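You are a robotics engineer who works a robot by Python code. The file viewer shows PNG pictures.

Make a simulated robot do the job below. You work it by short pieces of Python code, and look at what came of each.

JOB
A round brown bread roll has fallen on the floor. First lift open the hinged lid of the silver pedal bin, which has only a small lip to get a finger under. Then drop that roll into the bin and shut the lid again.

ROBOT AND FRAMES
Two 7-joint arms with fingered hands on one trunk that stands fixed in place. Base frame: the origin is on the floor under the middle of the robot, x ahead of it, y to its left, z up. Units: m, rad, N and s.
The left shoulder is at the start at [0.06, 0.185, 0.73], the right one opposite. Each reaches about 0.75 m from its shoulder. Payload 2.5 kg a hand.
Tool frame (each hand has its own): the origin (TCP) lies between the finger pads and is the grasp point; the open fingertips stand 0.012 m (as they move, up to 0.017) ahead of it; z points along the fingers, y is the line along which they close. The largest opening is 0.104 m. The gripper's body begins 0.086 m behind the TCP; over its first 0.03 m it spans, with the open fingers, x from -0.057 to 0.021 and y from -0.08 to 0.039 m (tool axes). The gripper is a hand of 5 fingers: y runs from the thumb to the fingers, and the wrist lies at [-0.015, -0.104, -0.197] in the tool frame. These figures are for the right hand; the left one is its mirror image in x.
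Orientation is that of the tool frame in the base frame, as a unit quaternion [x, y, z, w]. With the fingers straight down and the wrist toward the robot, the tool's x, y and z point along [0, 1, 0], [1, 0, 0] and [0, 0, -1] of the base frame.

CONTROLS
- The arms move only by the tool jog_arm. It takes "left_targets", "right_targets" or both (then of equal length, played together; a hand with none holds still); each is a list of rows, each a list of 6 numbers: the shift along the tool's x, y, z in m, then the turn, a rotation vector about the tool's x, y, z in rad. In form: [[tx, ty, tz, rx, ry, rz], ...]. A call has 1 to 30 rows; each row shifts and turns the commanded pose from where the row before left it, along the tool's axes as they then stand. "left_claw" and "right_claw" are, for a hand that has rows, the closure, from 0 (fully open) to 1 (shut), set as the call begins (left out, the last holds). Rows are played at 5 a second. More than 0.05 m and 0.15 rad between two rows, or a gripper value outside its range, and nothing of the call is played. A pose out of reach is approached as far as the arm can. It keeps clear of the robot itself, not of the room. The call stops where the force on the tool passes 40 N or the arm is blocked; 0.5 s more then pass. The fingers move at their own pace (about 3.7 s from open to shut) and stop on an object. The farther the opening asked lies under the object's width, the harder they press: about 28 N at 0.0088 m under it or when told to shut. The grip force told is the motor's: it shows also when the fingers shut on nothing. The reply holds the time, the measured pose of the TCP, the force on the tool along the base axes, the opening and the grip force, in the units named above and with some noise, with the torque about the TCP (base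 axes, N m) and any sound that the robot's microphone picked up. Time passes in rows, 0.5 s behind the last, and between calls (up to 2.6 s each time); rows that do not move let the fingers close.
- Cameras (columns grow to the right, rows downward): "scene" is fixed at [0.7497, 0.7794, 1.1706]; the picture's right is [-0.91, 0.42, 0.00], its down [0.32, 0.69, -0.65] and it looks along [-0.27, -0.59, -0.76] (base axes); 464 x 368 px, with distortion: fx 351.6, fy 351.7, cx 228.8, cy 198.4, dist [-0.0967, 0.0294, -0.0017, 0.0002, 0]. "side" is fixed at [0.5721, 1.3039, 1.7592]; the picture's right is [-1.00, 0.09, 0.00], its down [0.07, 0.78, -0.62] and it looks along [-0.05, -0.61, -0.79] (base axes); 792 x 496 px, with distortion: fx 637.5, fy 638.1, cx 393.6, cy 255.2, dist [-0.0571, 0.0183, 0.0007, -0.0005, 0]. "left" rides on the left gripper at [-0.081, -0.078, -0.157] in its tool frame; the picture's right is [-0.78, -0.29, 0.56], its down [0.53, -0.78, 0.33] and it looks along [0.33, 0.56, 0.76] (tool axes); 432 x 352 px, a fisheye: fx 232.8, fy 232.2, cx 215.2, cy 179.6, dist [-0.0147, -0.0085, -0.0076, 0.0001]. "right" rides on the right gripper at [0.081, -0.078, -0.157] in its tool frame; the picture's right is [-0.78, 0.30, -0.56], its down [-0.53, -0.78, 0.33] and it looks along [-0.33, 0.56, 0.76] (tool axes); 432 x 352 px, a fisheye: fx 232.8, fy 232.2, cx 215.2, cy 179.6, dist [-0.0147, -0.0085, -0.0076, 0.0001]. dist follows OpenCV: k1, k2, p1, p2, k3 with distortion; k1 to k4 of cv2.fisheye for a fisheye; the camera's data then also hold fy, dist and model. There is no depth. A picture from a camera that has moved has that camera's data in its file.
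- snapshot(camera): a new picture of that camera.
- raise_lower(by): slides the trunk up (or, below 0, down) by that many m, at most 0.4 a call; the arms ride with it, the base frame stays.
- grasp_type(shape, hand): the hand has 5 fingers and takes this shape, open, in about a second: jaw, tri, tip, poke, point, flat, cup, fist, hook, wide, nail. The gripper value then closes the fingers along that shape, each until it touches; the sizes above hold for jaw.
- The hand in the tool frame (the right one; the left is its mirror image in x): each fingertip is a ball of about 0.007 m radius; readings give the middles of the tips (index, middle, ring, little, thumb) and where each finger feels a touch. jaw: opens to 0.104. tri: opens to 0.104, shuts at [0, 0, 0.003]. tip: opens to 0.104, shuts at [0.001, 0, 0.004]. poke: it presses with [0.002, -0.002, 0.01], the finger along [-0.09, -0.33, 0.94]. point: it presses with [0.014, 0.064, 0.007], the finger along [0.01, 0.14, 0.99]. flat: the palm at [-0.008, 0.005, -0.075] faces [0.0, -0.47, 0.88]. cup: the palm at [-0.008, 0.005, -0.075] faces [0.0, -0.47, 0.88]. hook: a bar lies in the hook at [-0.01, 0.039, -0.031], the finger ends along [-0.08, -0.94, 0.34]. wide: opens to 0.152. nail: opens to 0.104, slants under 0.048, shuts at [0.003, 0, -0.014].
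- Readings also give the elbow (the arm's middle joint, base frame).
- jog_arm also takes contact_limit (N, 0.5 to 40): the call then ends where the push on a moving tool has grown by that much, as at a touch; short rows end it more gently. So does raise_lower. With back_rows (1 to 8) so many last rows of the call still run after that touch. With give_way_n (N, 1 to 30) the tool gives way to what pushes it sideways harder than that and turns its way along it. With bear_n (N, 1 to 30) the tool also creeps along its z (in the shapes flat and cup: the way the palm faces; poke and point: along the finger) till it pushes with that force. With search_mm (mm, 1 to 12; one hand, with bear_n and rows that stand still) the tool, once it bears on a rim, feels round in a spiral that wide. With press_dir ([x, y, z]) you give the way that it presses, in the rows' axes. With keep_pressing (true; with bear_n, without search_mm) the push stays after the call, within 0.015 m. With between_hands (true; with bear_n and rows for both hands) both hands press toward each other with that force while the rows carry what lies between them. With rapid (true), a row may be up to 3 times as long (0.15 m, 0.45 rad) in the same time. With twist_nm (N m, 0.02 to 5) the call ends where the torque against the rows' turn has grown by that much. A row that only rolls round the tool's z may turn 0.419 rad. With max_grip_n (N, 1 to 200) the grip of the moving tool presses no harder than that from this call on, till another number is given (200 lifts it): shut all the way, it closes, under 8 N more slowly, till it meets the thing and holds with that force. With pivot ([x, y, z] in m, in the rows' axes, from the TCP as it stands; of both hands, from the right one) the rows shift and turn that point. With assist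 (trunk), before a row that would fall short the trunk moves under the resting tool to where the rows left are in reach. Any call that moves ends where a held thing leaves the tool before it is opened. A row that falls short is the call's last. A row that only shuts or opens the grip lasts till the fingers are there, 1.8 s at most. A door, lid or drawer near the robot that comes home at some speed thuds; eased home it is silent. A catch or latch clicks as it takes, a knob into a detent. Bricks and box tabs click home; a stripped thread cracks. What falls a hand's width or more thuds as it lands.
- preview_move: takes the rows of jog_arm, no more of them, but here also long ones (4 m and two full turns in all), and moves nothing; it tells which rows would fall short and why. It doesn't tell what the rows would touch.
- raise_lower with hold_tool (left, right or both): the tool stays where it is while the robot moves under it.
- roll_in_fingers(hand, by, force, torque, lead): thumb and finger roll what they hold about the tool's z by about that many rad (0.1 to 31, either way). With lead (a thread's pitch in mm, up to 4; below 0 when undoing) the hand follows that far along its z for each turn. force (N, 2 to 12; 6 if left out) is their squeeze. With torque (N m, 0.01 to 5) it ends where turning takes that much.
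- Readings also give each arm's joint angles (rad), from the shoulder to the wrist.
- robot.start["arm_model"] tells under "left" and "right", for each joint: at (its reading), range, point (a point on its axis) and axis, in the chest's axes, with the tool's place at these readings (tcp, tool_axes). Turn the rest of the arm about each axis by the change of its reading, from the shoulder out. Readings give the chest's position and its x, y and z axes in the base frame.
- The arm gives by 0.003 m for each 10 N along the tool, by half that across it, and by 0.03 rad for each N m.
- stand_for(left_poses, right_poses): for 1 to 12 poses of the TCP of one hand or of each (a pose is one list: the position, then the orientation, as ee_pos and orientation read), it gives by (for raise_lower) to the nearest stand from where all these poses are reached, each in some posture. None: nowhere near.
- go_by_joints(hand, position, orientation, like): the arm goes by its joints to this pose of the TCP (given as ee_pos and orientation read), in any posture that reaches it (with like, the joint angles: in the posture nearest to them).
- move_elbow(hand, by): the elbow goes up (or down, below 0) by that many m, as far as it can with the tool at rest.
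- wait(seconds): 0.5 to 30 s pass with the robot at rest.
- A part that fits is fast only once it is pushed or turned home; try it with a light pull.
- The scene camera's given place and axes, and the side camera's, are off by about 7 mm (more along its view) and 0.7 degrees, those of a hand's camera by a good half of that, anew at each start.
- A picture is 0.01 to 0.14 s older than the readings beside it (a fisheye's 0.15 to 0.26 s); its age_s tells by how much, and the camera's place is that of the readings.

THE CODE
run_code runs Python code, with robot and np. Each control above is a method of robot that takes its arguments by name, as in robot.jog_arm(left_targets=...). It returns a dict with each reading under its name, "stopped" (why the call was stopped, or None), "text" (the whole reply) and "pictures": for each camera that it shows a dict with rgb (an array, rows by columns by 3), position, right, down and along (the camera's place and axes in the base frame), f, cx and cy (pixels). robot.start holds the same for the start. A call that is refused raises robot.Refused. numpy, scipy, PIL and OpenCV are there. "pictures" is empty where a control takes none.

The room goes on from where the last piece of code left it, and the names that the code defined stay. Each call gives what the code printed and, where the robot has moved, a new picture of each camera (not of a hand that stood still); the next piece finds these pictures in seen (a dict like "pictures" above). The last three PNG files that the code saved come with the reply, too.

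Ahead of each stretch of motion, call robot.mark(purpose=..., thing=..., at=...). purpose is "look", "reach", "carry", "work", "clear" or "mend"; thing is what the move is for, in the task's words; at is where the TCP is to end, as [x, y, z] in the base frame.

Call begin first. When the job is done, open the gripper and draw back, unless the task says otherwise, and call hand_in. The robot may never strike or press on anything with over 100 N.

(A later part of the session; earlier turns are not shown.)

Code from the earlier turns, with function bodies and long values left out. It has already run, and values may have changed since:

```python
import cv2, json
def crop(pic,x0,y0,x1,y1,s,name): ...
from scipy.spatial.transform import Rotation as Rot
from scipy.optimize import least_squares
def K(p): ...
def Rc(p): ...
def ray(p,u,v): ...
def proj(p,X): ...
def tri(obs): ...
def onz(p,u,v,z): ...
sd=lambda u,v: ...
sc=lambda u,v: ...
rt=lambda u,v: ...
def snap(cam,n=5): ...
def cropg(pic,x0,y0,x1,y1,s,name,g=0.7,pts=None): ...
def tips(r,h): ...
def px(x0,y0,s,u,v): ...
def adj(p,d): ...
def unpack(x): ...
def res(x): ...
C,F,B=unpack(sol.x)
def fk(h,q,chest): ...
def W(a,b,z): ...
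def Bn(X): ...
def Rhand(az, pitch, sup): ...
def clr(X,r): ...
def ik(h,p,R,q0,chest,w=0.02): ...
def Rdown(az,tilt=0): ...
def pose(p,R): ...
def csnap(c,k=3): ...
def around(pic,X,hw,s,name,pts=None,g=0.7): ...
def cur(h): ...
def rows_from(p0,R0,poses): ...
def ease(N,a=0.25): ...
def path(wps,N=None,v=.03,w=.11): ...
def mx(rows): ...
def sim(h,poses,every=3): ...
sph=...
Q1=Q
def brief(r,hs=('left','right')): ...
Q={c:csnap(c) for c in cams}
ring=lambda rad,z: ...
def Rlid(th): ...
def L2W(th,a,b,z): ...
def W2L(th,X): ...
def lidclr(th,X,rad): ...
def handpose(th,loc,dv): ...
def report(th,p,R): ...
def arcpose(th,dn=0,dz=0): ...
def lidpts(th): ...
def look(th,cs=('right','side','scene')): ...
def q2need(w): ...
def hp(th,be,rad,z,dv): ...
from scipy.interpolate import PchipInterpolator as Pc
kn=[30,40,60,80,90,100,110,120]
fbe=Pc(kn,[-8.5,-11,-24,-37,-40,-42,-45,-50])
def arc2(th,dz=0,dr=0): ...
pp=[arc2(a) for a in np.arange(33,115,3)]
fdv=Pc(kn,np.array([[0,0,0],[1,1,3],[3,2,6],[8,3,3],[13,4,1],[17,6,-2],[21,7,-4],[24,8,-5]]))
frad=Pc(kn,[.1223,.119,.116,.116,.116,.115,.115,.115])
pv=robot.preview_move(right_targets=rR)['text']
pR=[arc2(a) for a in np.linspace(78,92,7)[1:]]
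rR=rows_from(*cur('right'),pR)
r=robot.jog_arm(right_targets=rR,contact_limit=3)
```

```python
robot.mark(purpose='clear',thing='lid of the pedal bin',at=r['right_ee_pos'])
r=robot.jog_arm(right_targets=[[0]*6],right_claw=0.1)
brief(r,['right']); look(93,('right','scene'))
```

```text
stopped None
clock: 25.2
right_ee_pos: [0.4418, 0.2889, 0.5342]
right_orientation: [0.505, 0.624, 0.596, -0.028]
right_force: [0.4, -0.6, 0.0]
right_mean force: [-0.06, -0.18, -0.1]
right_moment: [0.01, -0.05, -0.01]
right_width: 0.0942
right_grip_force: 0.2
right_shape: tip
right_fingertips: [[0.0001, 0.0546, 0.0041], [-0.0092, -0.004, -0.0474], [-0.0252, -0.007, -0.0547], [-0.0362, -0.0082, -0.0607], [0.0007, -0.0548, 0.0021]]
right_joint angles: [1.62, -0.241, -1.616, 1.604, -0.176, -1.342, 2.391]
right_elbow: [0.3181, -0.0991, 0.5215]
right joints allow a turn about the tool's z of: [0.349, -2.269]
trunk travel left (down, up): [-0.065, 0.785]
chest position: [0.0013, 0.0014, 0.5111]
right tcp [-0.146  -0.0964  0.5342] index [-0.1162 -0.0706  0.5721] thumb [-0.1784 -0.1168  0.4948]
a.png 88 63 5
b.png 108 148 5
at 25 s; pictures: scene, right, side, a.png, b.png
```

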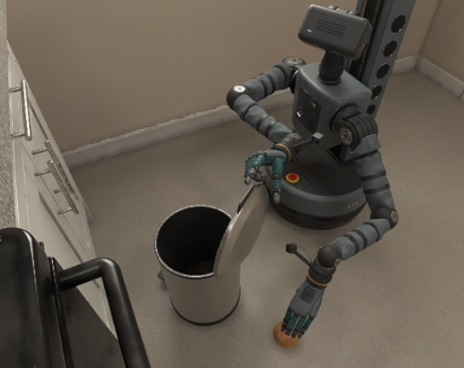

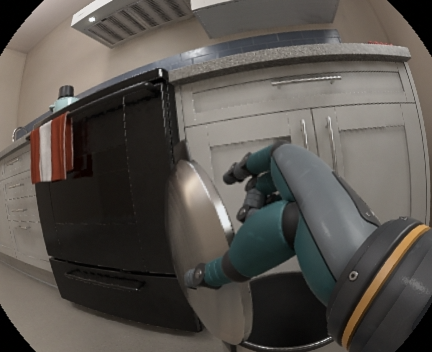

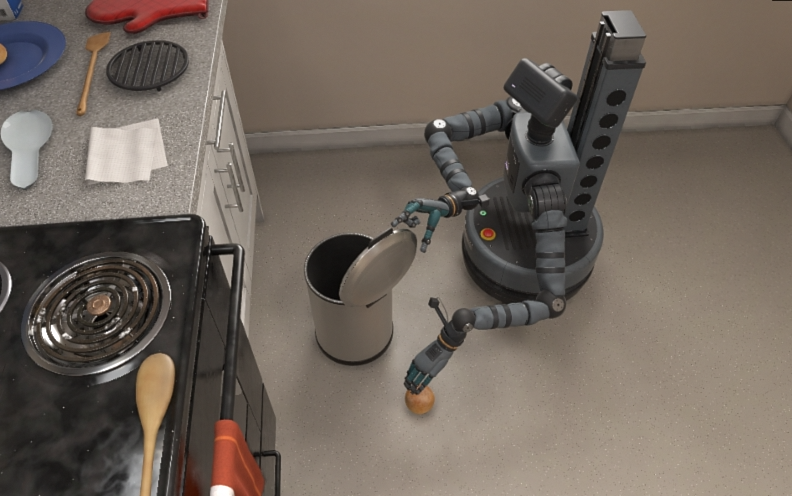

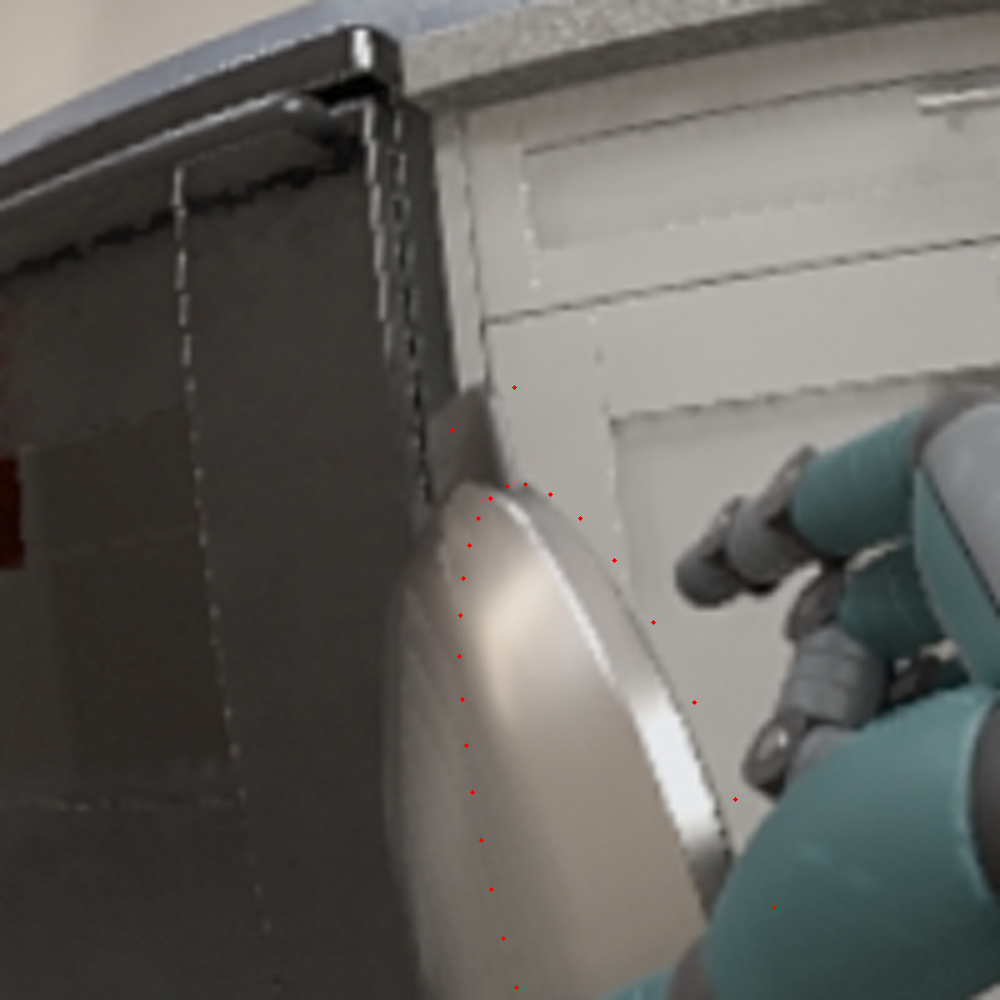

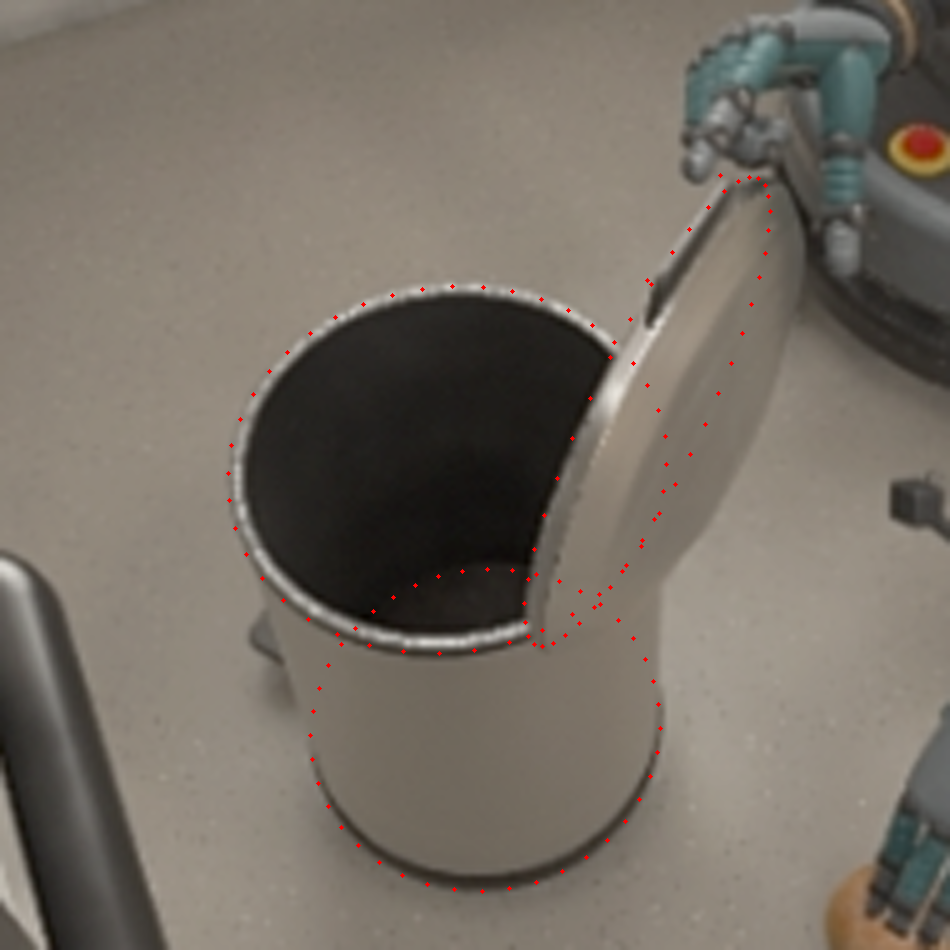

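```python
Q2l=csnap('left')
def contour(p):
    u,v=proj(p,F['roll'])[0].astype(int); h=45; s=4
    x0=u-h;y0=v-h; a=cv2.resize(p['rgb'][y0:y0+2*h,x0:x0+2*h].astype(np.float32),None,fx=s,fy=s,interpolation=cv2.INTER_CUBIC)
    sat=(a[...,0]-a[...,2])/(a[...,0]+a[...,2]+1); bg=np.median(sat[:20]); fg=np.percentile(sat[sat>bg+.12],50)
    m=(sat>(bg+fg)/2).astype(np.uint8); cs=max(cv2.findContours(m,cv2.RETR_EXTERNAL,cv2.CHAIN_APPROX_NONE)[0],key=len)[:,0]
    cs=cs[np.linspace(0,len(cs)-1,30).astype(int)]
    return [ray(p,*px(x0,y0,s,*q)) for q in cs]
RS=[contour(p) for p in [C['side'],C['scene'],C['left'],Q1['left'],Q2l]]
zs=np.linspace(0,.08,81)
def f(x):
    out=[]
    for rs,w in zip(RS,[.5,.5,.5,.7,1.5]):
        for o,d in rs:
            X=o+np.outer((zs-o[2])/d[2],d); rr=np.hypot(X[:,0]-x[0],X[:,1]-x[1])/x[2]; zz=(zs-x[3])/np.where(zs>x[3],x[4],x[3]*1.3)
            out.append(w*(np.hypot(rr,zz).min()-1)*x[2]*1000)
    return np.array(out)
s=least_squares(f,[.423,.489,.044,.018,.03],diff_step=1e-3); print(s.x,np.std(s.fun)); ROLL=s.x
Qs=csnap('scene',1); _=around(Qs,W(-.02,0,.33),95,5,'a.png',lidpts(96))
```

```text
[0.4235 0.489  0.044  0.011  0.0547] 0.7577319074526219
a.png 108 148 5
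at 25 s; pictures: a.png
```

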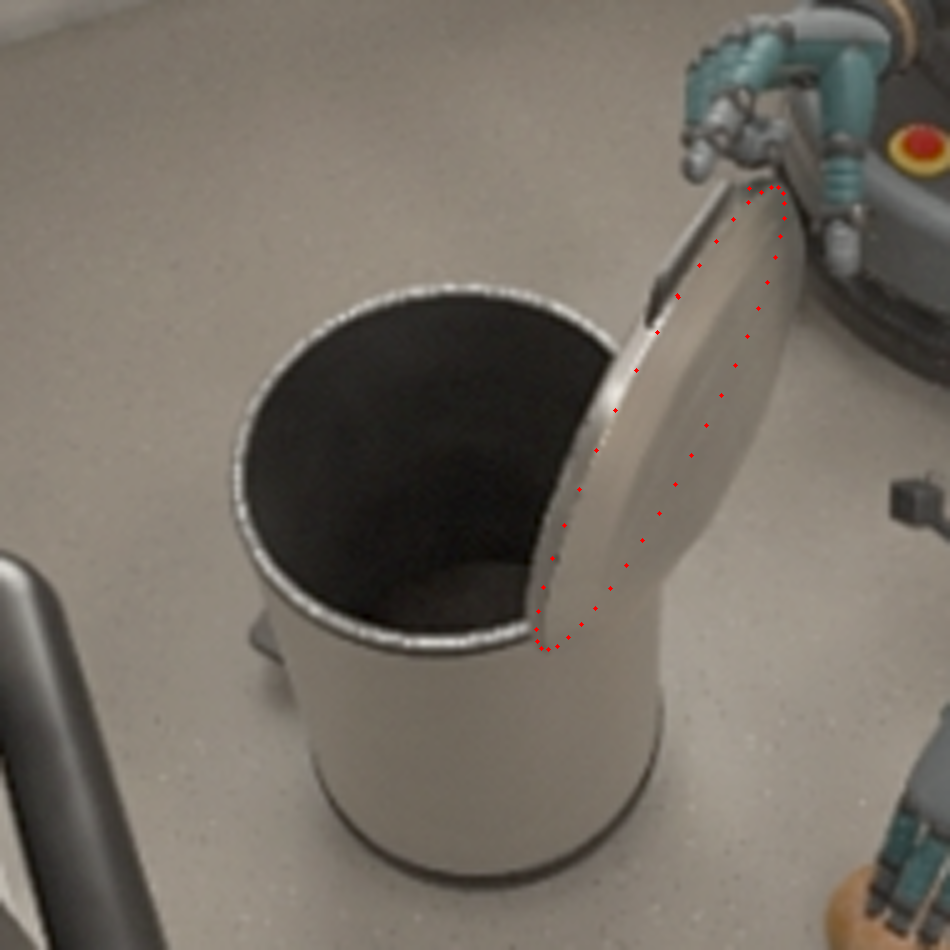

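```python
pr,Rr=cur('right'); Rcage=Rr.copy()
pR=path([(pr,Rr),(W(-.135,-.15,.56),Rr),(W(-.03,-.18,.565),Rr),(W(.2,-.17,.56),Rr)],N=18)
spo=dict(sph); spo['idx']=(0,.0546,.004,.008); spo['thumb']=(0,-.055,.002,.009)
for th in [95,100]: print([round(min(float(lidclr(th,p+R@v[:3],v[3])) for v in spo.values()),3) for p,R in pR])
Rg=Rdown(30); pg=np.array([ROLL[0],ROLL[1],.018])-Rg@[.004,0,0]
pL=path([cur('left'),(pg+[0,0,.055],Rg)],N=18)
rR=rows_from(pr,Rr,pR); rL=rows_from(*cur('left'),pL); print(mx(rR))
print(robot.preview_move(left_targets=rL,right_targets=rR)['text'])
spL={'roll':(.004,0,-.008,.046),'f1':(-.006,.055,-.01,.012),'f2':(.012,.062,-.03,.012),'f3':(.03,.06,-.03,.012),'f4':(.046,.052,-.03,.012),'mcp':(.046,.025,-.083,.014),'mcp1':(-.01,.03,-.078,.014),'thumb':(0,-.055,0,.012),'palm':(.015,-.02,-.11,.045),'fl':(.015,-.07,-.152,.042),'wr':(.015,-.104,-.197,.045),'cam':(-.081,-.078,-.157,.025)}
def binclr(X,rad):
    b=Bn(X); rr=np.hypot(b[0],b[1]); return np.hypot(rr-.121,max(b[2]-.344,0))-.004-rad
def checkL(poses,q=None):
    q=np.array(r['left_joint angles']) if q is None else q; c=np.array(r['chest position'])
    for i,(p,R) in enumerate(poses):
        q,e1,e2=ik('left',p,R,q,c); pp=fk('left',q,c)[2]
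        ss=[(p+R@v[:3],v[3]) for v in spL.values()]; fa=[(pp[3]*a+pp[5]*(1-a),.045) for a in np.linspace(0,1,8)]
        print(i,q.round(2),round(e1,3),Bn(p).round(3),'lid %.3f arm %.3f bin %.3f'%(min(lidclr(th,*s) for s in ss for th in(95,105,115)),min(lidclr(th,*s) for s in fa for th in(95,105,115)),min(binclr(*s) for s in ss+fa)),pp[3].round(2))
def carry(p,R): return path([(p,R),(W(-.27,-.12,.22),Rdown(-5,8)),(W(-.17,-.21,.35),Rdown(-35,20)),(W(-.04,-.19,.42),Rdown(-28,30)),(W(.01,-.08,.425),Rdown(-3,30)),(W(.01,-.015,.385),Rdown(10,28))],N=30)
pc=carry(pg+[0,0,.06],Rg); print(mx(rows_from(pg+[0,0,.06],Rg,pc))); checkL(pc)
```

```text
[0.015, 0.022, 0.033, 0.046, 0.059, 0.07, 0.084, 0.105, 0.129, 0.154, 0.18, 0.205, 0.23, 0.255, 0.276, 0.291, 0.3, 0.304]
[0.006, 0.013, 0.025, 0.043, 0.059, 0.074, 0.092, 0.114, 0.139, 0.165, 0.191, 0.216, 0.242, 0.267, 0.287, 0.302, 0.312, 0.315]
(18, np.float64(0.033), np.float64(0.0))
every row is in reach
left fingertips at the last pose, as now bent (base frame): [[0.48, 0.51, 0.069], [0.472, 0.525, 0.068], [0.465, 0.54, 0.073], [0.454, 0.552, 0.092], [0.375, 0.457, 0.07]]
right fingertips at the last pose, as now bent (base frame): [[0.628, -0.042, 0.597], [0.565, -0.074, 0.564], [0.566, -0.089, 0.554], [0.567, -0.1, 0.548], [0.555, -0.018, 0.519]]
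(30, np.float64(0.034), np.float64(0.115))
0 [ 0.03  0.71  0.15  1.31  0.52 -0.87  0.31] 0.0 [-0.314  0.005  0.08 ] lid 0.132 arm 0.161 bin 0.106 [0.09 0.36 0.31]
1 [-0.    0.72  0.16  1.36  0.53 -0.88  0.3 ] 0.0 [-0.313 -0.     0.085] lid 0.130 arm 0.160 bin 0.110 [0.08 0.37 0.31]
2 [-0.05  0.74  0.18  1.42  0.56 -0.89  0.29] 0.0 [-0.31  -0.008  0.094] lid 0.128 arm 0.159 bin 0.115 [0.07 0.37 0.31]
3 [-0.12  0.76  0.21  1.51  0.61 -0.9   0.27] 0.0 [-0.308 -0.018  0.105] lid 0.126 arm 0.158 bin 0.124 [0.06 0.37 0.32]
4 [-0.21  0.78  0.26  1.61  0.66 -0.9   0.24] 0.0 [-0.304 -0.031  0.119] lid 0.125 arm 0.157 bin 0.135 [0.04 0.38 0.32]
5 [-0.3   0.81  0.32  1.72  0.73 -0.91  0.2 ] 0.0 [-0.299 -0.047  0.137] lid 0.126 arm 0.157 bin 0.136 [0.02 0.38 0.33]
6 [-0.41  0.82  0.4   1.83  0.81 -0.92  0.14] 0.0 [-0.293 -0.066  0.158] lid 0.129 arm 0.157 bin 0.128 [0.01 0.39 0.34]
7 [-0.51  0.83  0.5   1.95  0.9  -0.93  0.07] 0.0 [-0.285 -0.086  0.181] lid 0.134 arm 0.157 bin 0.119 [-0.01  0.39  0.35]
8 [-0.6   0.83  0.6   2.05  0.99 -0.96 -0.02] 0.0 [-0.277 -0.106  0.204] lid 0.120 arm 0.158 bin 0.112 [-0.02  0.39  0.36]
9 [-0.66  0.82  0.69  2.15  1.09 -0.99 -0.09] 0.0 [-0.267 -0.126  0.227] lid 0.104 arm 0.159 bin 0.107 [-0.04  0.39  0.36]
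10 [-0.7   0.8   0.77  2.23  1.2  -1.02 -0.17] 0.0 [-0.255 -0.145  0.251] lid 0.091 arm 0.163 bin 0.104 [-0.04  0.39  0.37]
11 [-0.71  0.8   0.84  2.29  1.3  -1.06 -0.22] 0.0 [-0.241 -0.163  0.274] lid 0.077 arm 0.164 bin 0.102 [-0.05  0.39  0.37]
12 [-0.7   0.81  0.88  2.35  1.39 -1.09 -0.25] 0.0 [-0.225 -0.179  0.296] lid 0.059 arm 0.163 bin 0.098 [-0.04  0.39  0.37]
13 [-0.68  0.84  0.9   2.39  1.47 -1.1  -0.26] 0.0 [-0.206 -0.194  0.318] lid 0.044 arm 0.158 bin 0.093 [-0.04  0.4   0.37]
14 [-0.63  0.9   0.89  2.42  1.54 -1.1  -0.25] 0.0 [-0.184 -0.205  0.339] lid 0.031 arm 0.148 bin 0.091 [-0.02  0.41  0.38]
15 [-0.57  0.99  0.84  2.46  1.53 -1.05 -0.15] 0.0 [-0.158 -0.213  0.358] lid 0.034 arm 0.139 bin 0.091 [-0.    0.42  0.39]
16 [-0.5   1.1   0.75  2.49  1.43 -0.97  0.05] 0.002 [-0.13  -0.217  0.376] lid 0.036 arm 0.130 bin 0.088 [0.02 0.43 0.41]
17 [-0.41  1.28  0.62  2.49  1.32 -0.84  0.28] 0.004 [-0.1   -0.216  0.392] lid 0.041 arm 0.120 bin 0.080 [0.05 0.45 0.45]
18 [-0.42  1.52  0.55  2.49  1.09 -0.67  0.63] 0.001 [-0.072 -0.209  0.406] lid 0.046 arm 0.116 bin 0.071 [0.07 0.46 0.5 ]
19 [-0.56  1.73  0.63  2.45  0.85 -0.57  0.97] 0.0 [-0.046 -0.195  0.417] lid 0.048 arm 0.108 bin 0.062 [0.1  0.45 0.55]
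20 [-0.69  1.89  0.76  2.38  0.69 -0.63  1.26] 0.0 [-0.024 -0.173  0.426] lid 0.043 arm 0.101 bin 0.054 [0.13 0.44 0.58]
21 [-0.77  2.02  0.83  2.29  0.63 -0.72  1.42] 0.0 [-0.008 -0.144  0.432] lid 0.040 arm 0.092 bin 0.047 [0.16 0.42 0.6 ]
22 [-0.84  2.13  0.86  2.18  0.6  -0.8   1.53] 0.0 [ 0.003 -0.113  0.432] lid 0.041 arm 0.077 bin 0.045 [0.18 0.41 0.61]
23 [-0.9   2.21  0.88  2.09  0.58 -0.86  1.6 ] 0.0 [ 0.009 -0.085  0.427] lid 0.037 arm 0.063 bin 0.039 [0.2  0.39 0.61]
24 [-0.95  2.26  0.89  2.01  0.57 -0.89  1.65] 0.0 [ 0.012 -0.063  0.417] lid 0.031 arm 0.051 bin 0.034 [0.22 0.38 0.61]
25 [-0.99  2.3   0.89  1.94  0.57 -0.91  1.68] 0.0 [ 0.012 -0.046  0.407] lid 0.029 arm 0.041 bin 0.034 [0.23 0.38 0.61]
26 [-1.02  2.33  0.88  1.89  0.57 -0.92  1.71] 0.0 [ 0.011 -0.033  0.398] lid 0.029 arm 0.032 bin 0.037 [0.23 0.37 0.6 ]
27 [-1.05  2.35  0.88  1.85  0.57 -0.93  1.72] 0.0 [ 0.011 -0.023  0.391] lid 0.030 arm 0.026 bin 0.042 [0.24 0.37 0.6 ]
28 [-1.06  2.36  0.88  1.82  0.57 -0.94  1.73] 0.0 [ 0.01  -0.017  0.387] lid 0.031 arm 0.022 bin 0.046 [0.24 0.36 0.6 ]
29 [-1.07  2.37  0.88  1.81  0.57 -0.94  1.74] 0.0 [ 0.01  -0.015  0.385] lid 0.030 arm 0.021 bin 0.047 [0.24 0.36 0.6 ]
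at 25 s; pictures: scene, side
```

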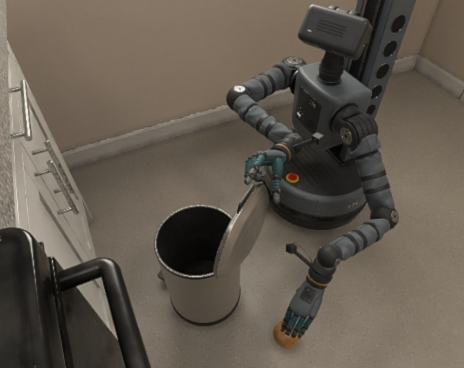

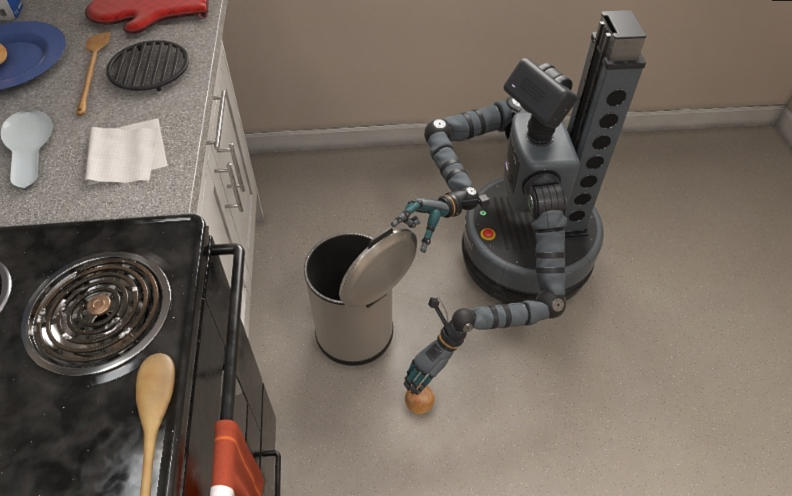

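```python
robot.mark(purpose='reach',thing='bread roll',at=[float(v) for v in pg])
r=robot.grasp_type(shape='wide',hand='left')
pL=path([cur('left'),(pg+[0,0,.075],Rg),(pg,Rg)],N=18); rL=rows_from(*cur('left'),pL)
r=robot.jog_arm(left_targets=rL,right_targets=rR,left_claw=0.15)
brief(r); look(100,('scene','side'))
Q['left']=csnap('left'); _=around(Q['left'],F['roll'],100,5,'c.png',[F['roll']+[.044*np.cos(a),.044*np.sin(a),0] for a in np.arange(0,6.28,.3)]+list(tips(r,'left')))
```

```text
stopped None
clock: 30.2
left_ee_pos: [0.4258, 0.4863, 0.0177]
left_orientation: [0.502, 0.865, 0.001, 0.001]
left_force: [-0.2, 0.6, 0.2]
left_moment: [-0.01, 0.0, 0.0]
left_width: 0.1284
left_grip_force: 0.0
left_shape: wide
left_fingertips: [[-0.0058, 0.0712, -0.0046], [0.0113, 0.0714, -0.0036], [0.0278, 0.0717, -0.008], [0.0427, 0.0688, -0.0279], [-0.0003, -0.072, -0.0054]]
left_joint angles: [0.12, 0.642, 0.066, 1.04, 0.506, -0.66, 0.236]
left_elbow: [0.1062, 0.3464, 0.2985]
right_ee_pos: [0.5896, -0.0332, 0.5601]
right_orientation: [0.506, 0.623, 0.595, -0.03]
right_force: [-0.1, -0.5, 0.4]
right_moment: [0.02, -0.02, 0.03]
right_width: 0.0939
right_grip_force: 0.0
right_shape: tip
right_fingertips: [[0.0001, 0.0546, 0.0041], [-0.0092, -0.004, -0.0474], [-0.0252, -0.007, -0.0547], [-0.0362, -0.0082, -0.0607], [0.0007, -0.0548, 0.0021]]
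right_joint angles: [1.571, 0.836, -1.484, 1.817, -0.258, -0.475, 2.492]
right_elbow: [0.2568, -0.373, 0.5116]
left joints allow a turn about the tool's z of: [0.349, -1.396]
right joints allow a turn about the tool's z of: [3.142, -0.349]
trunk travel left (down, up): [-0.065, 0.785]
chest position: [0.0019, 0.0001, 0.5111]
left tcp [-0.3148  0.0073  0.0177] index [-0.301   0.0774  0.0225] thumb [-0.3226 -0.0643  0.0229]
right tcp [ 0.2012 -0.1675  0.5601] index [ 0.2312 -0.1415  0.5978] thumb [ 0.1686 -0.1879  0.5209]
a.png 108 148 5
b.png 257 178 5
c.png 115 132 5
at 30 s; pictures: scene, right, left, side, a.png, b.png, c.png
```

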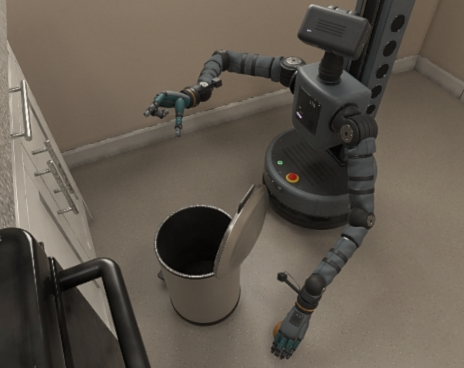

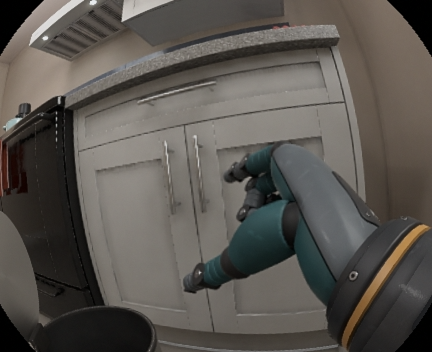

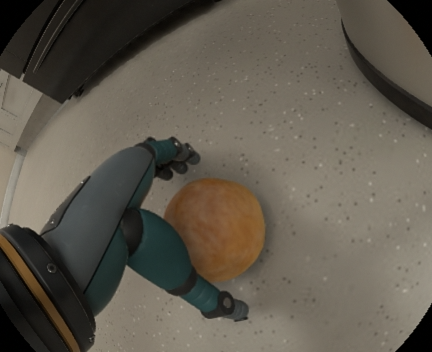

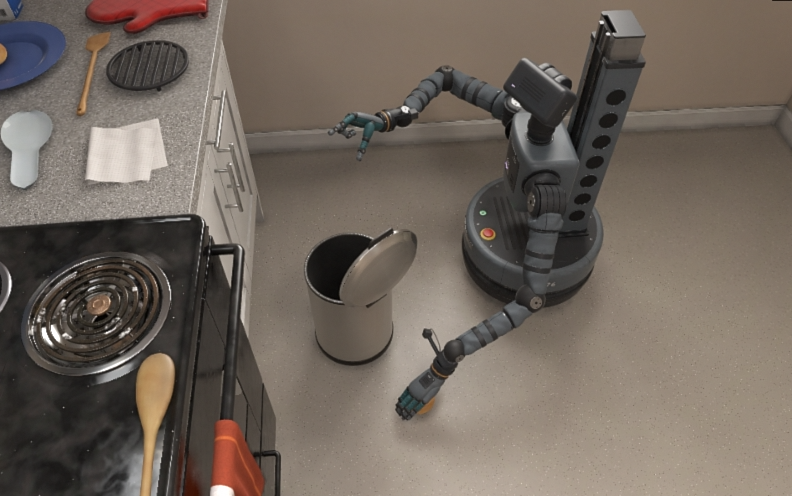

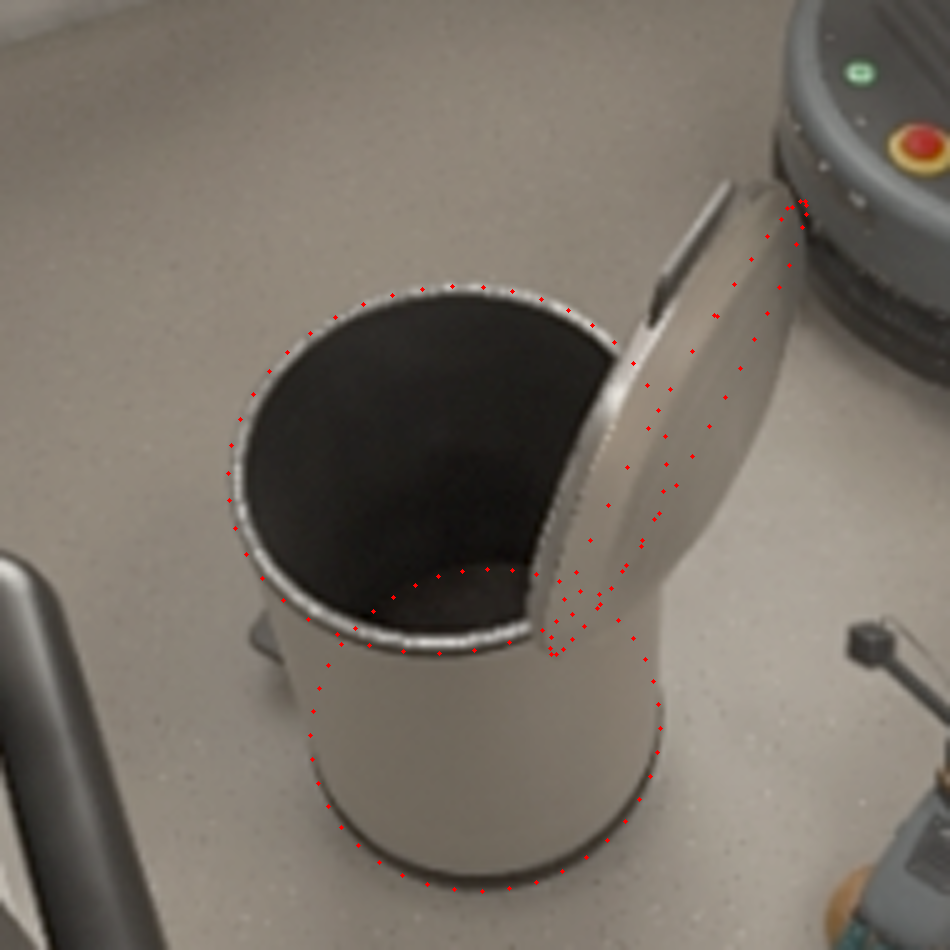

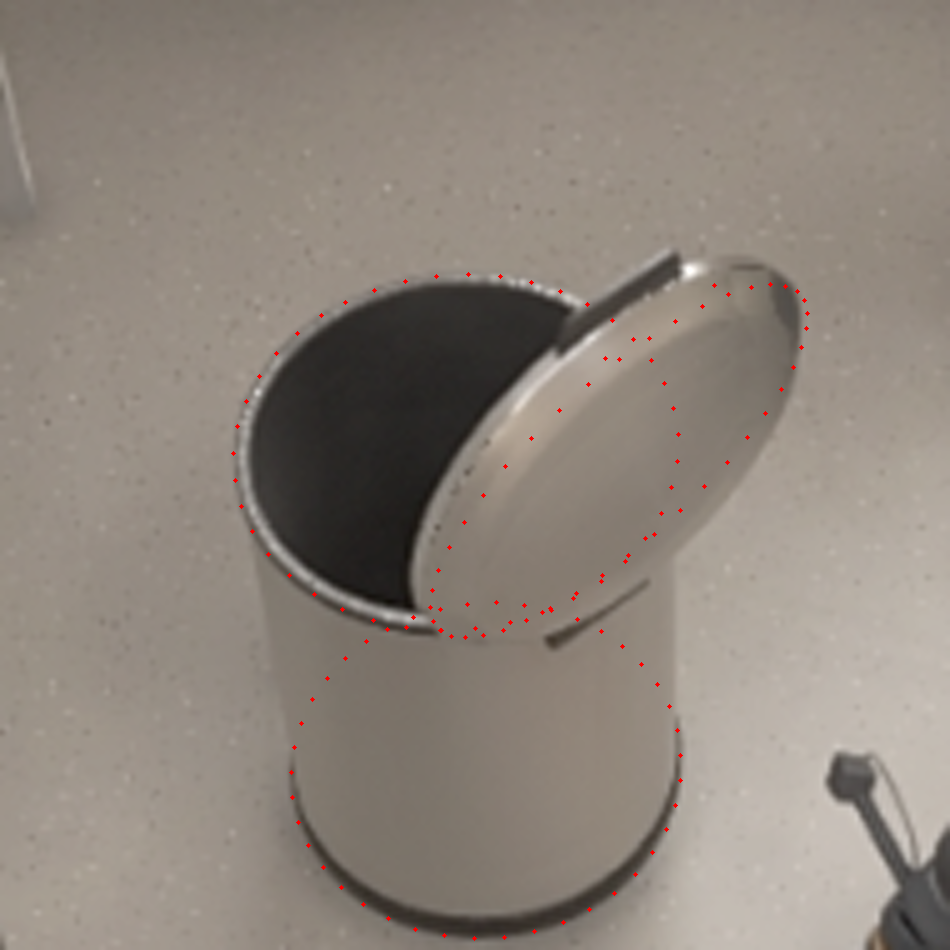

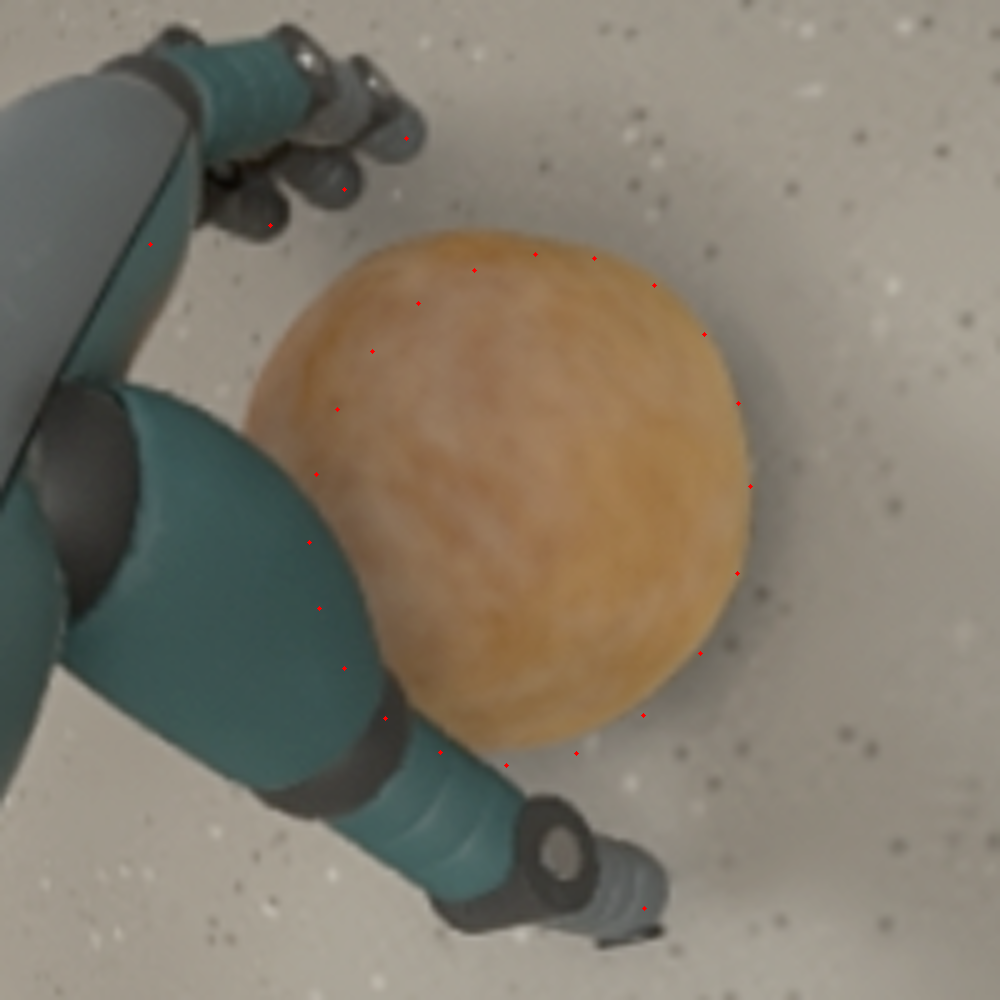

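```python
robot.mark(purpose='reach',thing='bread roll',at=r['left_ee_pos'])
r=robot.jog_arm(left_targets=[[0]*6],left_claw=1.0,max_grip_n=10)
brief(r,['left'])
```

```text
stopped None
clock: 35.5
left_ee_pos: [0.4255, 0.4862, 0.0177]
left_orientation: [0.502, 0.865, 0.001, 0.001]
left_force: [-0.7, -0.2, 1.1]
left_mean force: [0.07, -0.12, 0.04]
left_moment: [0.0, 0.01, 0.01]
left_width: 0.0403
left_grip_force: 10.4
left_shape: wide
left_fingertips: [[-0.0055, 0.0006, 0.0034], [0.0114, 0.0014, 0.0032], [0.0271, 0.0012, 0.001], [0.0434, 0.0018, -0.0116], [-0.0013, -0.0458, 0.0033]]
left_joint angles: [0.12, 0.644, 0.066, 1.04, 0.506, -0.661, 0.236]
left_elbow: [0.1062, 0.3464, 0.2985]
left joints allow a turn about the tool's z of: [0.349, -1.396]
trunk travel left (down, up): [-0.065, 0.785]
chest position: [0.0019, 0.0001, 0.5111]
left tcp [-0.3148  0.007   0.0177] index [-0.3093  0.007   0.0143] thumb [-0.3187 -0.0387  0.0143]
at 36 s; pictures: scene, left, side
```

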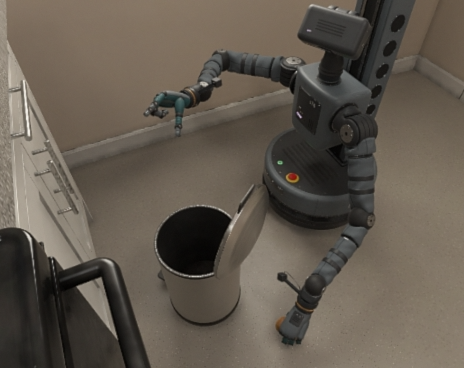

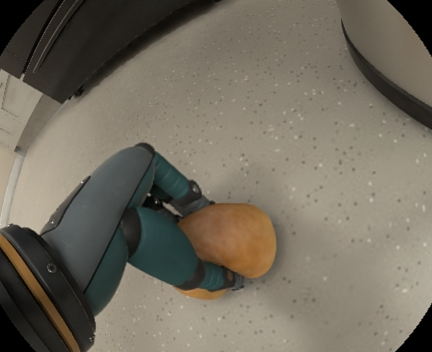

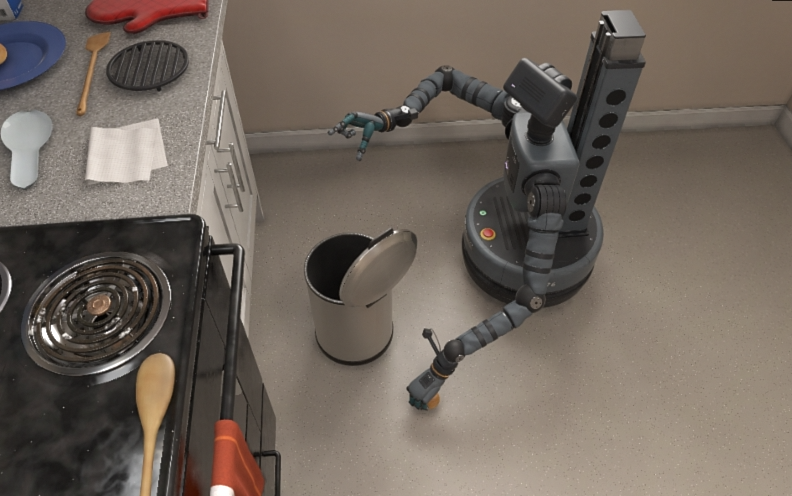

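```python
Q['left']=csnap('left'); _=around(Q['left'],F['roll'],90,5,'a.png',list(tips(r,'left')))
Q['side']=csnap('side'); _=around(Q['side'],F['roll'],40,10,'b.png',list(tips(r,'left')))
TH=94.5
spL={'roll':(.0,-.022,-.008,.05),'f1':(-.006,.02,-.02,.014),'f2':(.012,.035,-.035,.012),'f3':(.03,.035,-.035,.012),'f4':(.046,.03,-.04,.012),'mcp':(.046,.025,-.083,.014),'mcp1':(-.01,.03,-.078,.014),'thumb':(0,-.05,0,.012),'palm':(.015,-.02,-.11,.045),'fl':(.015,-.07,-.152,.042),'wr':(.015,-.104,-.197,.045),'cam':(-.081,-.078,-.157,.025)}
def checkL(poses,q=None,ev=1):
    q=np.array(r['left_joint angles']) if q is None else q; c=np.array(r['chest position'])
    for i,(p,R) in enumerate(poses):
        q,e1,e2=ik('left',p,R,q,c); pp=fk('left',q,c)[2]
        ss=[(p+R@v[:3],v[3]) for v in spL.values()]; fa=[(pp[3]*a+pp[5]*(1-a),.045) for a in np.linspace(0,1,8)]
        # worst forearm over every elbow swivel
        ax=(pp[5]-pp[1]); ax/=np.linalg.norm(ax)
        worst=min(lidclr(TH,(pp[1]+Rot.from_rotvec(ax*g).apply(pp[3]-pp[1]))*a+pp[5]*(1-a),.045) for g in np.arange(0,6.28,.4) for a in np.linspace(0,1,7))
        if i%ev==0 or i==len(poses)-1: print(i,q.round(2),round(e1,3),Bn(p).round(3),'lid %.3f arm %.3f/%.3f bin %.3f'%(min(lidclr(TH,*s) for s in ss),min(lidclr(TH,*s) for s in fa),worst,min(binclr(*s) for s in ss+fa)),'cam',ss[-1][0].round(2))
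def carry(p,R): return path([(p,R),(W(-.275,-.10,.20),Rdown(-5,0)),(W(-.17,-.205,.32),Rdown(-40,5)),(W(-.05,-.195,.41),Rdown(-30,15)),(W(.015,-.09,.43),Rdown(0,28)),(W(.025,.0,.385),Rdown(15,32))],N=30)
p,R=cur('left'); pc=carry(p+[0,0,.06],R); print(mx(rows_from(p+[0,0,.06],R,pc))); checkL(pc)
print(robot.preview_move(left_targets=rows_from(p,R,pc))['text'])
```

```text
a.png 125 141 5
b.png 379 358 10
(30, np.float64(0.035), np.float64(0.122))
0 [ 0.03  0.73  0.14  1.3   0.53 -0.86  0.31] 0.0 [-0.314  0.005  0.08 ] lid 0.142 arm 0.176/0.066 bin 0.107 cam [0.4  0.38 0.24]
1 [-0.    0.74  0.15  1.35  0.56 -0.87  0.29] 0.0 [-0.313  0.     0.086] lid 0.140 arm 0.176/0.064 bin 0.111 cam [0.39 0.37 0.24]
2 [-0.05  0.76  0.16  1.41  0.6  -0.89  0.27] 0.0 [-0.311 -0.007  0.095] lid 0.138 arm 0.175/0.062 bin 0.116 cam [0.38 0.37 0.25]
3 [-0.11  0.79  0.19  1.49  0.66 -0.91  0.24] 0.0 [-0.308 -0.018  0.107] lid 0.136 arm 0.175/0.059 bin 0.124 cam [0.37 0.36 0.26]
4 [-0.18  0.83  0.23  1.58  0.73 -0.93  0.2 ] 0.0 [-0.303 -0.031  0.123] lid 0.135 arm 0.174/0.059 bin 0.134 cam [0.35 0.35 0.28]
5 [-0.27  0.87  0.29  1.69  0.82 -0.96  0.14] 0.0 [-0.298 -0.047  0.142] lid 0.135 arm 0.174/0.059 bin 0.139 cam [0.33 0.35 0.3 ]
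6 [-0.36  0.9   0.37  1.79  0.91 -1.    0.07] 0.0 [-0.291 -0.066  0.164] lid 0.138 arm 0.174/0.059 bin 0.132 cam [0.31 0.34 0.32]
7 [-0.44  0.92  0.46  1.9   1.01 -1.05 -0.02] 0.0 [-0.281 -0.088  0.187] lid 0.135 arm 0.172/0.062 bin 0.125 cam [0.29 0.32 0.34]
8 [-0.5   0.93  0.54  2.    1.1  -1.11 -0.09] 0.0 [-0.27 -0.11  0.21] lid 0.121 arm 0.170/0.068 bin 0.121 cam [0.27 0.31 0.37]
9 [-0.53  0.93  0.62  2.1   1.18 -1.16 -0.14] 0.0 [-0.256 -0.132  0.231] lid 0.107 arm 0.168/0.078 bin 0.119 cam [0.25 0.3  0.39]
10 [-0.54  0.94  0.66  2.18  1.26 -1.21 -0.18] 0.0 [-0.24  -0.153  0.252] lid 0.096 arm 0.164/0.087 bin 0.115 cam [0.23 0.28 0.41]
11 [-0.53  0.97  0.68  2.25  1.33 -1.24 -0.19] 0.0 [-0.221 -0.173  0.273] lid 0.080 arm 0.158/0.095 bin 0.107 cam [0.22 0.27 0.43]
12 [-0.48  1.03  0.66  2.3   1.41 -1.26 -0.19] 0.0 [-0.2   -0.19   0.293] lid 0.062 arm 0.148/0.101 bin 0.098 cam [0.22 0.26 0.44]
13 [-0.41  1.14  0.6   2.32  1.5  -1.23 -0.17] 0.0 [-0.177 -0.202  0.314] lid 0.043 arm 0.135/0.106 bin 0.086 cam [0.22 0.24 0.46]
14 [-0.33  1.26  0.53  2.36  1.51 -1.15 -0.03] 0.0 [-0.151 -0.21   0.336] lid 0.033 arm 0.128/0.112 bin 0.081 cam [0.22 0.22 0.48]
15 [-0.29  1.45  0.46  2.39  1.49 -0.98  0.17] 0.0 [-0.123 -0.213  0.358] lid 0.031 arm 0.122/0.115 bin 0.081 cam [0.23 0.2  0.5 ]
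16 [-0.36  1.68  0.5   2.38  1.46 -0.79  0.38] 0.0 [-0.095 -0.211  0.378] lid 0.038 arm 0.115/0.112 bin 0.079 cam [0.25 0.17 0.52]
17 [-0.43  1.85  0.57  2.35  1.41 -0.68  0.57] 0.0 [-0.069 -0.204  0.397] lid 0.042 arm 0.109/0.106 bin 0.070 cam [0.26 0.15 0.53]
18 [-0.49  1.97  0.64  2.3   1.32 -0.63  0.76] 0.0 [-0.045 -0.192  0.413] lid 0.044 arm 0.103/0.099 bin 0.062 cam [0.28 0.14 0.54]
19 [-0.57  2.06  0.72  2.27  1.13 -0.67  1.05] 0.0 [-0.025 -0.175  0.425] lid 0.049 arm 0.104/0.096 bin 0.055 cam [0.3  0.12 0.55]
20 [-0.65  2.14  0.79  2.23  0.97 -0.75  1.27] 0.0 [-0.009 -0.153  0.433] lid 0.052 arm 0.101/0.089 bin 0.047 cam [0.33 0.1  0.55]
21 [-0.73  2.21  0.83  2.17  0.84 -0.83  1.45] 0.0 [ 0.003 -0.129  0.436] lid 0.053 arm 0.095/0.082 bin 0.040 cam [0.36 0.09 0.55]
22 [-0.82  2.27  0.86  2.11  0.72 -0.91  1.6 ] 0.0 [ 0.012 -0.102  0.433] lid 0.055 arm 0.085/0.070 bin 0.032 cam [0.39 0.08 0.54]
23 [-0.89  2.32  0.87  2.03  0.64 -0.96  1.69] 0.0 [ 0.018 -0.077  0.425] lid 0.050 arm 0.071/0.058 bin 0.028 cam [0.41 0.08 0.53]
24 [-0.96  2.37  0.87  1.95  0.59 -0.99  1.75] 0.0 [ 0.021 -0.054  0.415] lid 0.046 arm 0.057/0.046 bin 0.028 cam [0.44 0.08 0.51]
25 [-1.01  2.4   0.87  1.88  0.56 -1.01  1.79] 0.0 [ 0.023 -0.036  0.406] lid 0.046 arm 0.046/0.036 bin 0.032 cam [0.46 0.09 0.5 ]
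26 [-1.05  2.43  0.87  1.82  0.53 -1.02  1.83] 0.0 [ 0.024 -0.021  0.397] lid 0.047 arm 0.038/0.027 bin 0.037 cam [0.47 0.09 0.49]
27 [-1.09  2.45  0.87  1.77  0.52 -1.02  1.85] 0.0 [ 0.024 -0.01   0.391] lid 0.048 arm 0.031/0.020 bin 0.042 cam [0.49 0.09 0.48]
28 [-1.11  2.47  0.87  1.74  0.51 -1.03  1.87] 0.0 [ 0.025 -0.003  0.387] lid 0.047 arm 0.026/0.017 bin 0.045 cam [0.49 0.09 0.48]
29 [-1.12  2.48  0.87  1.73  0.5  -1.03  1.87] 0.0 [ 0.025 -0.     0.385] lid 0.047 arm 0.025/0.015 bin 0.047 cam [0.5  0.09 0.48]
every row is in reach
left fingertips at the last pose, as now bent (base frame): [[0.626, 0.202, 0.38], [0.623, 0.218, 0.381], [0.618, 0.233, 0.383], [0.608, 0.247, 0.394], [0.588, 0.196, 0.355]]
at 36 s; pictures: scene, side, a.png, b.png
```

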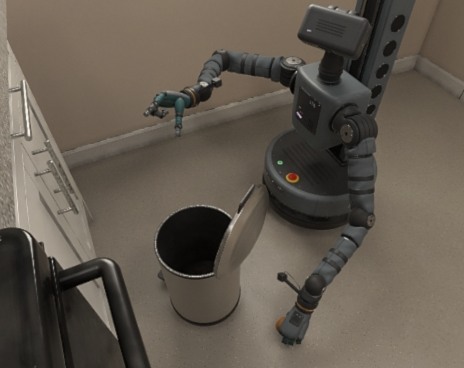

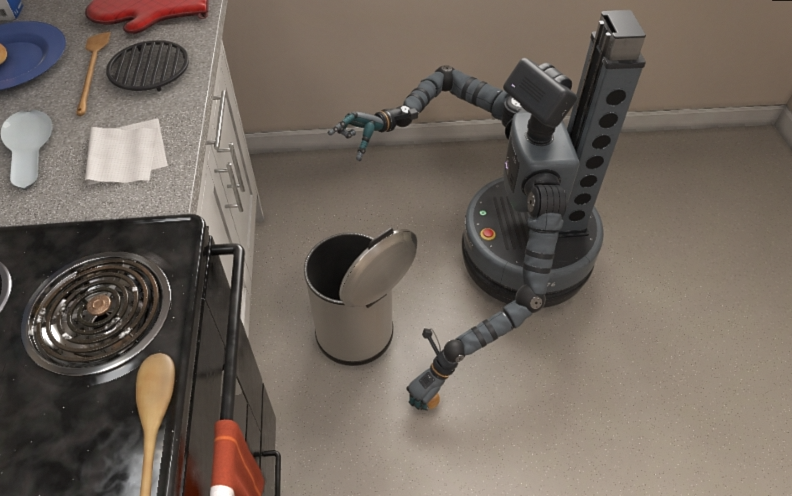

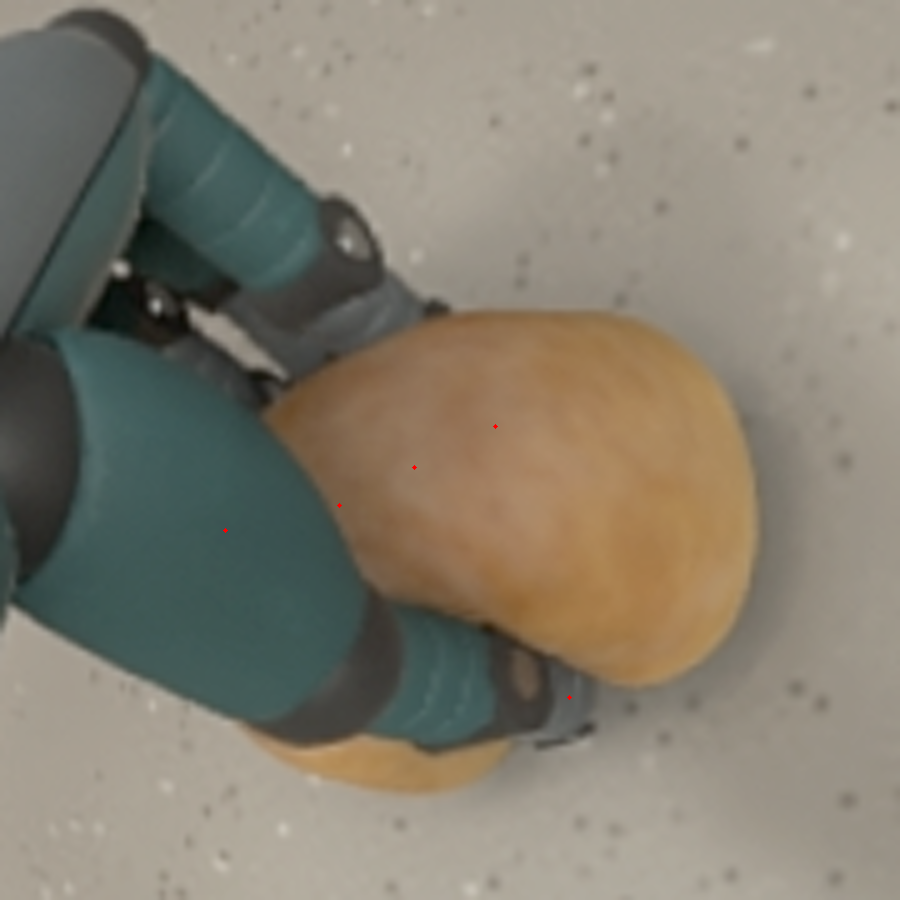

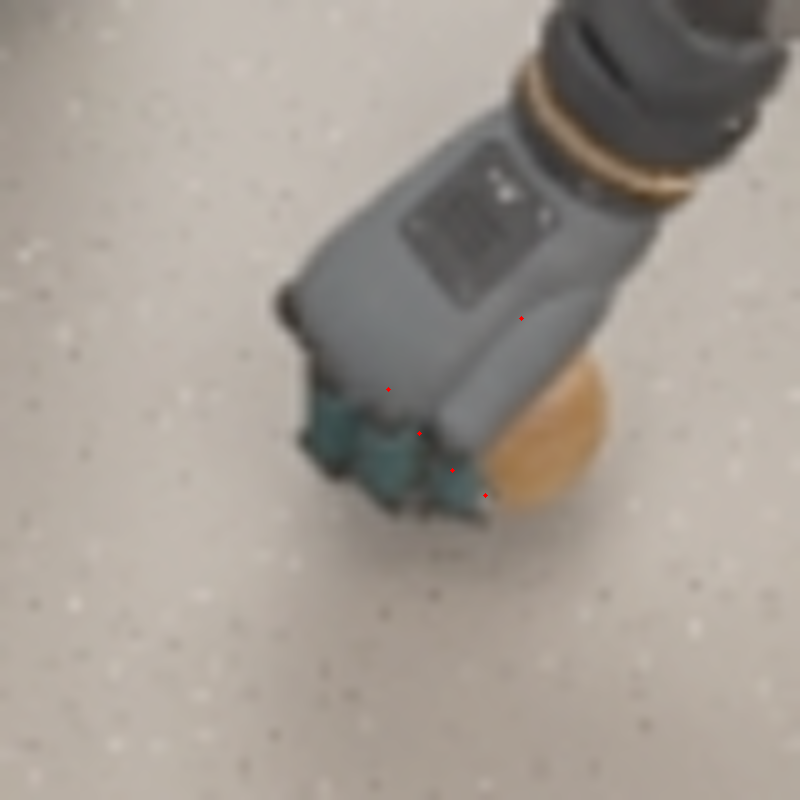

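```python
pdrop=W(.025,-.01,.385); Rdrop=Rdown(17,36)
robot.mark(purpose='carry',thing='bread roll',at=[float(v) for v in pdrop])
p,R=cur('left')
pL=path([(p,R),(p+[0,0,.04],R),(W(-.305,-.025,.115),Rdown(22))],N=8)
r=robot.jog_arm(left_targets=rows_from(p,R,pL))
brief(r,['left'])
```

```text
stopped None
clock: 37.7
left_ee_pos: [0.4068, 0.4589, 0.1143]
left_orientation: [0.56, 0.828, 0.002, -0.002]
left_force: [0.3, 0.0, -1.1]
left_moment: [-0.01, -0.03, -0.01]
left_width: 0.0084
left_grip_force: 9.8
left_shape: wide
left_fingertips: [[-0.0073, -0.0019, 0.0024], [0.0111, -0.002, 0.0041], [0.0271, 0.0012, 0.001], [0.0434, 0.0018, -0.0116], [-0.0016, -0.0317, 0.0035]]
left_joint angles: [-0.14, 0.796, 0.213, 1.573, 0.628, -0.96, 0.29]
left_elbow: [0.0531, 0.3815, 0.3245]
left joints allow a turn about the tool's z of: [1.396, -2.269]
trunk travel left (down, up): [-0.065, 0.785]
chest position: [0.0018, 0.0001, 0.5111]
left tcp [-0.3039 -0.0242  0.1143] index [-0.2973 -0.0279  0.1119] thumb [-0.3102 -0.0553  0.1108]
at 38 s; pictures: scene, left, side
```

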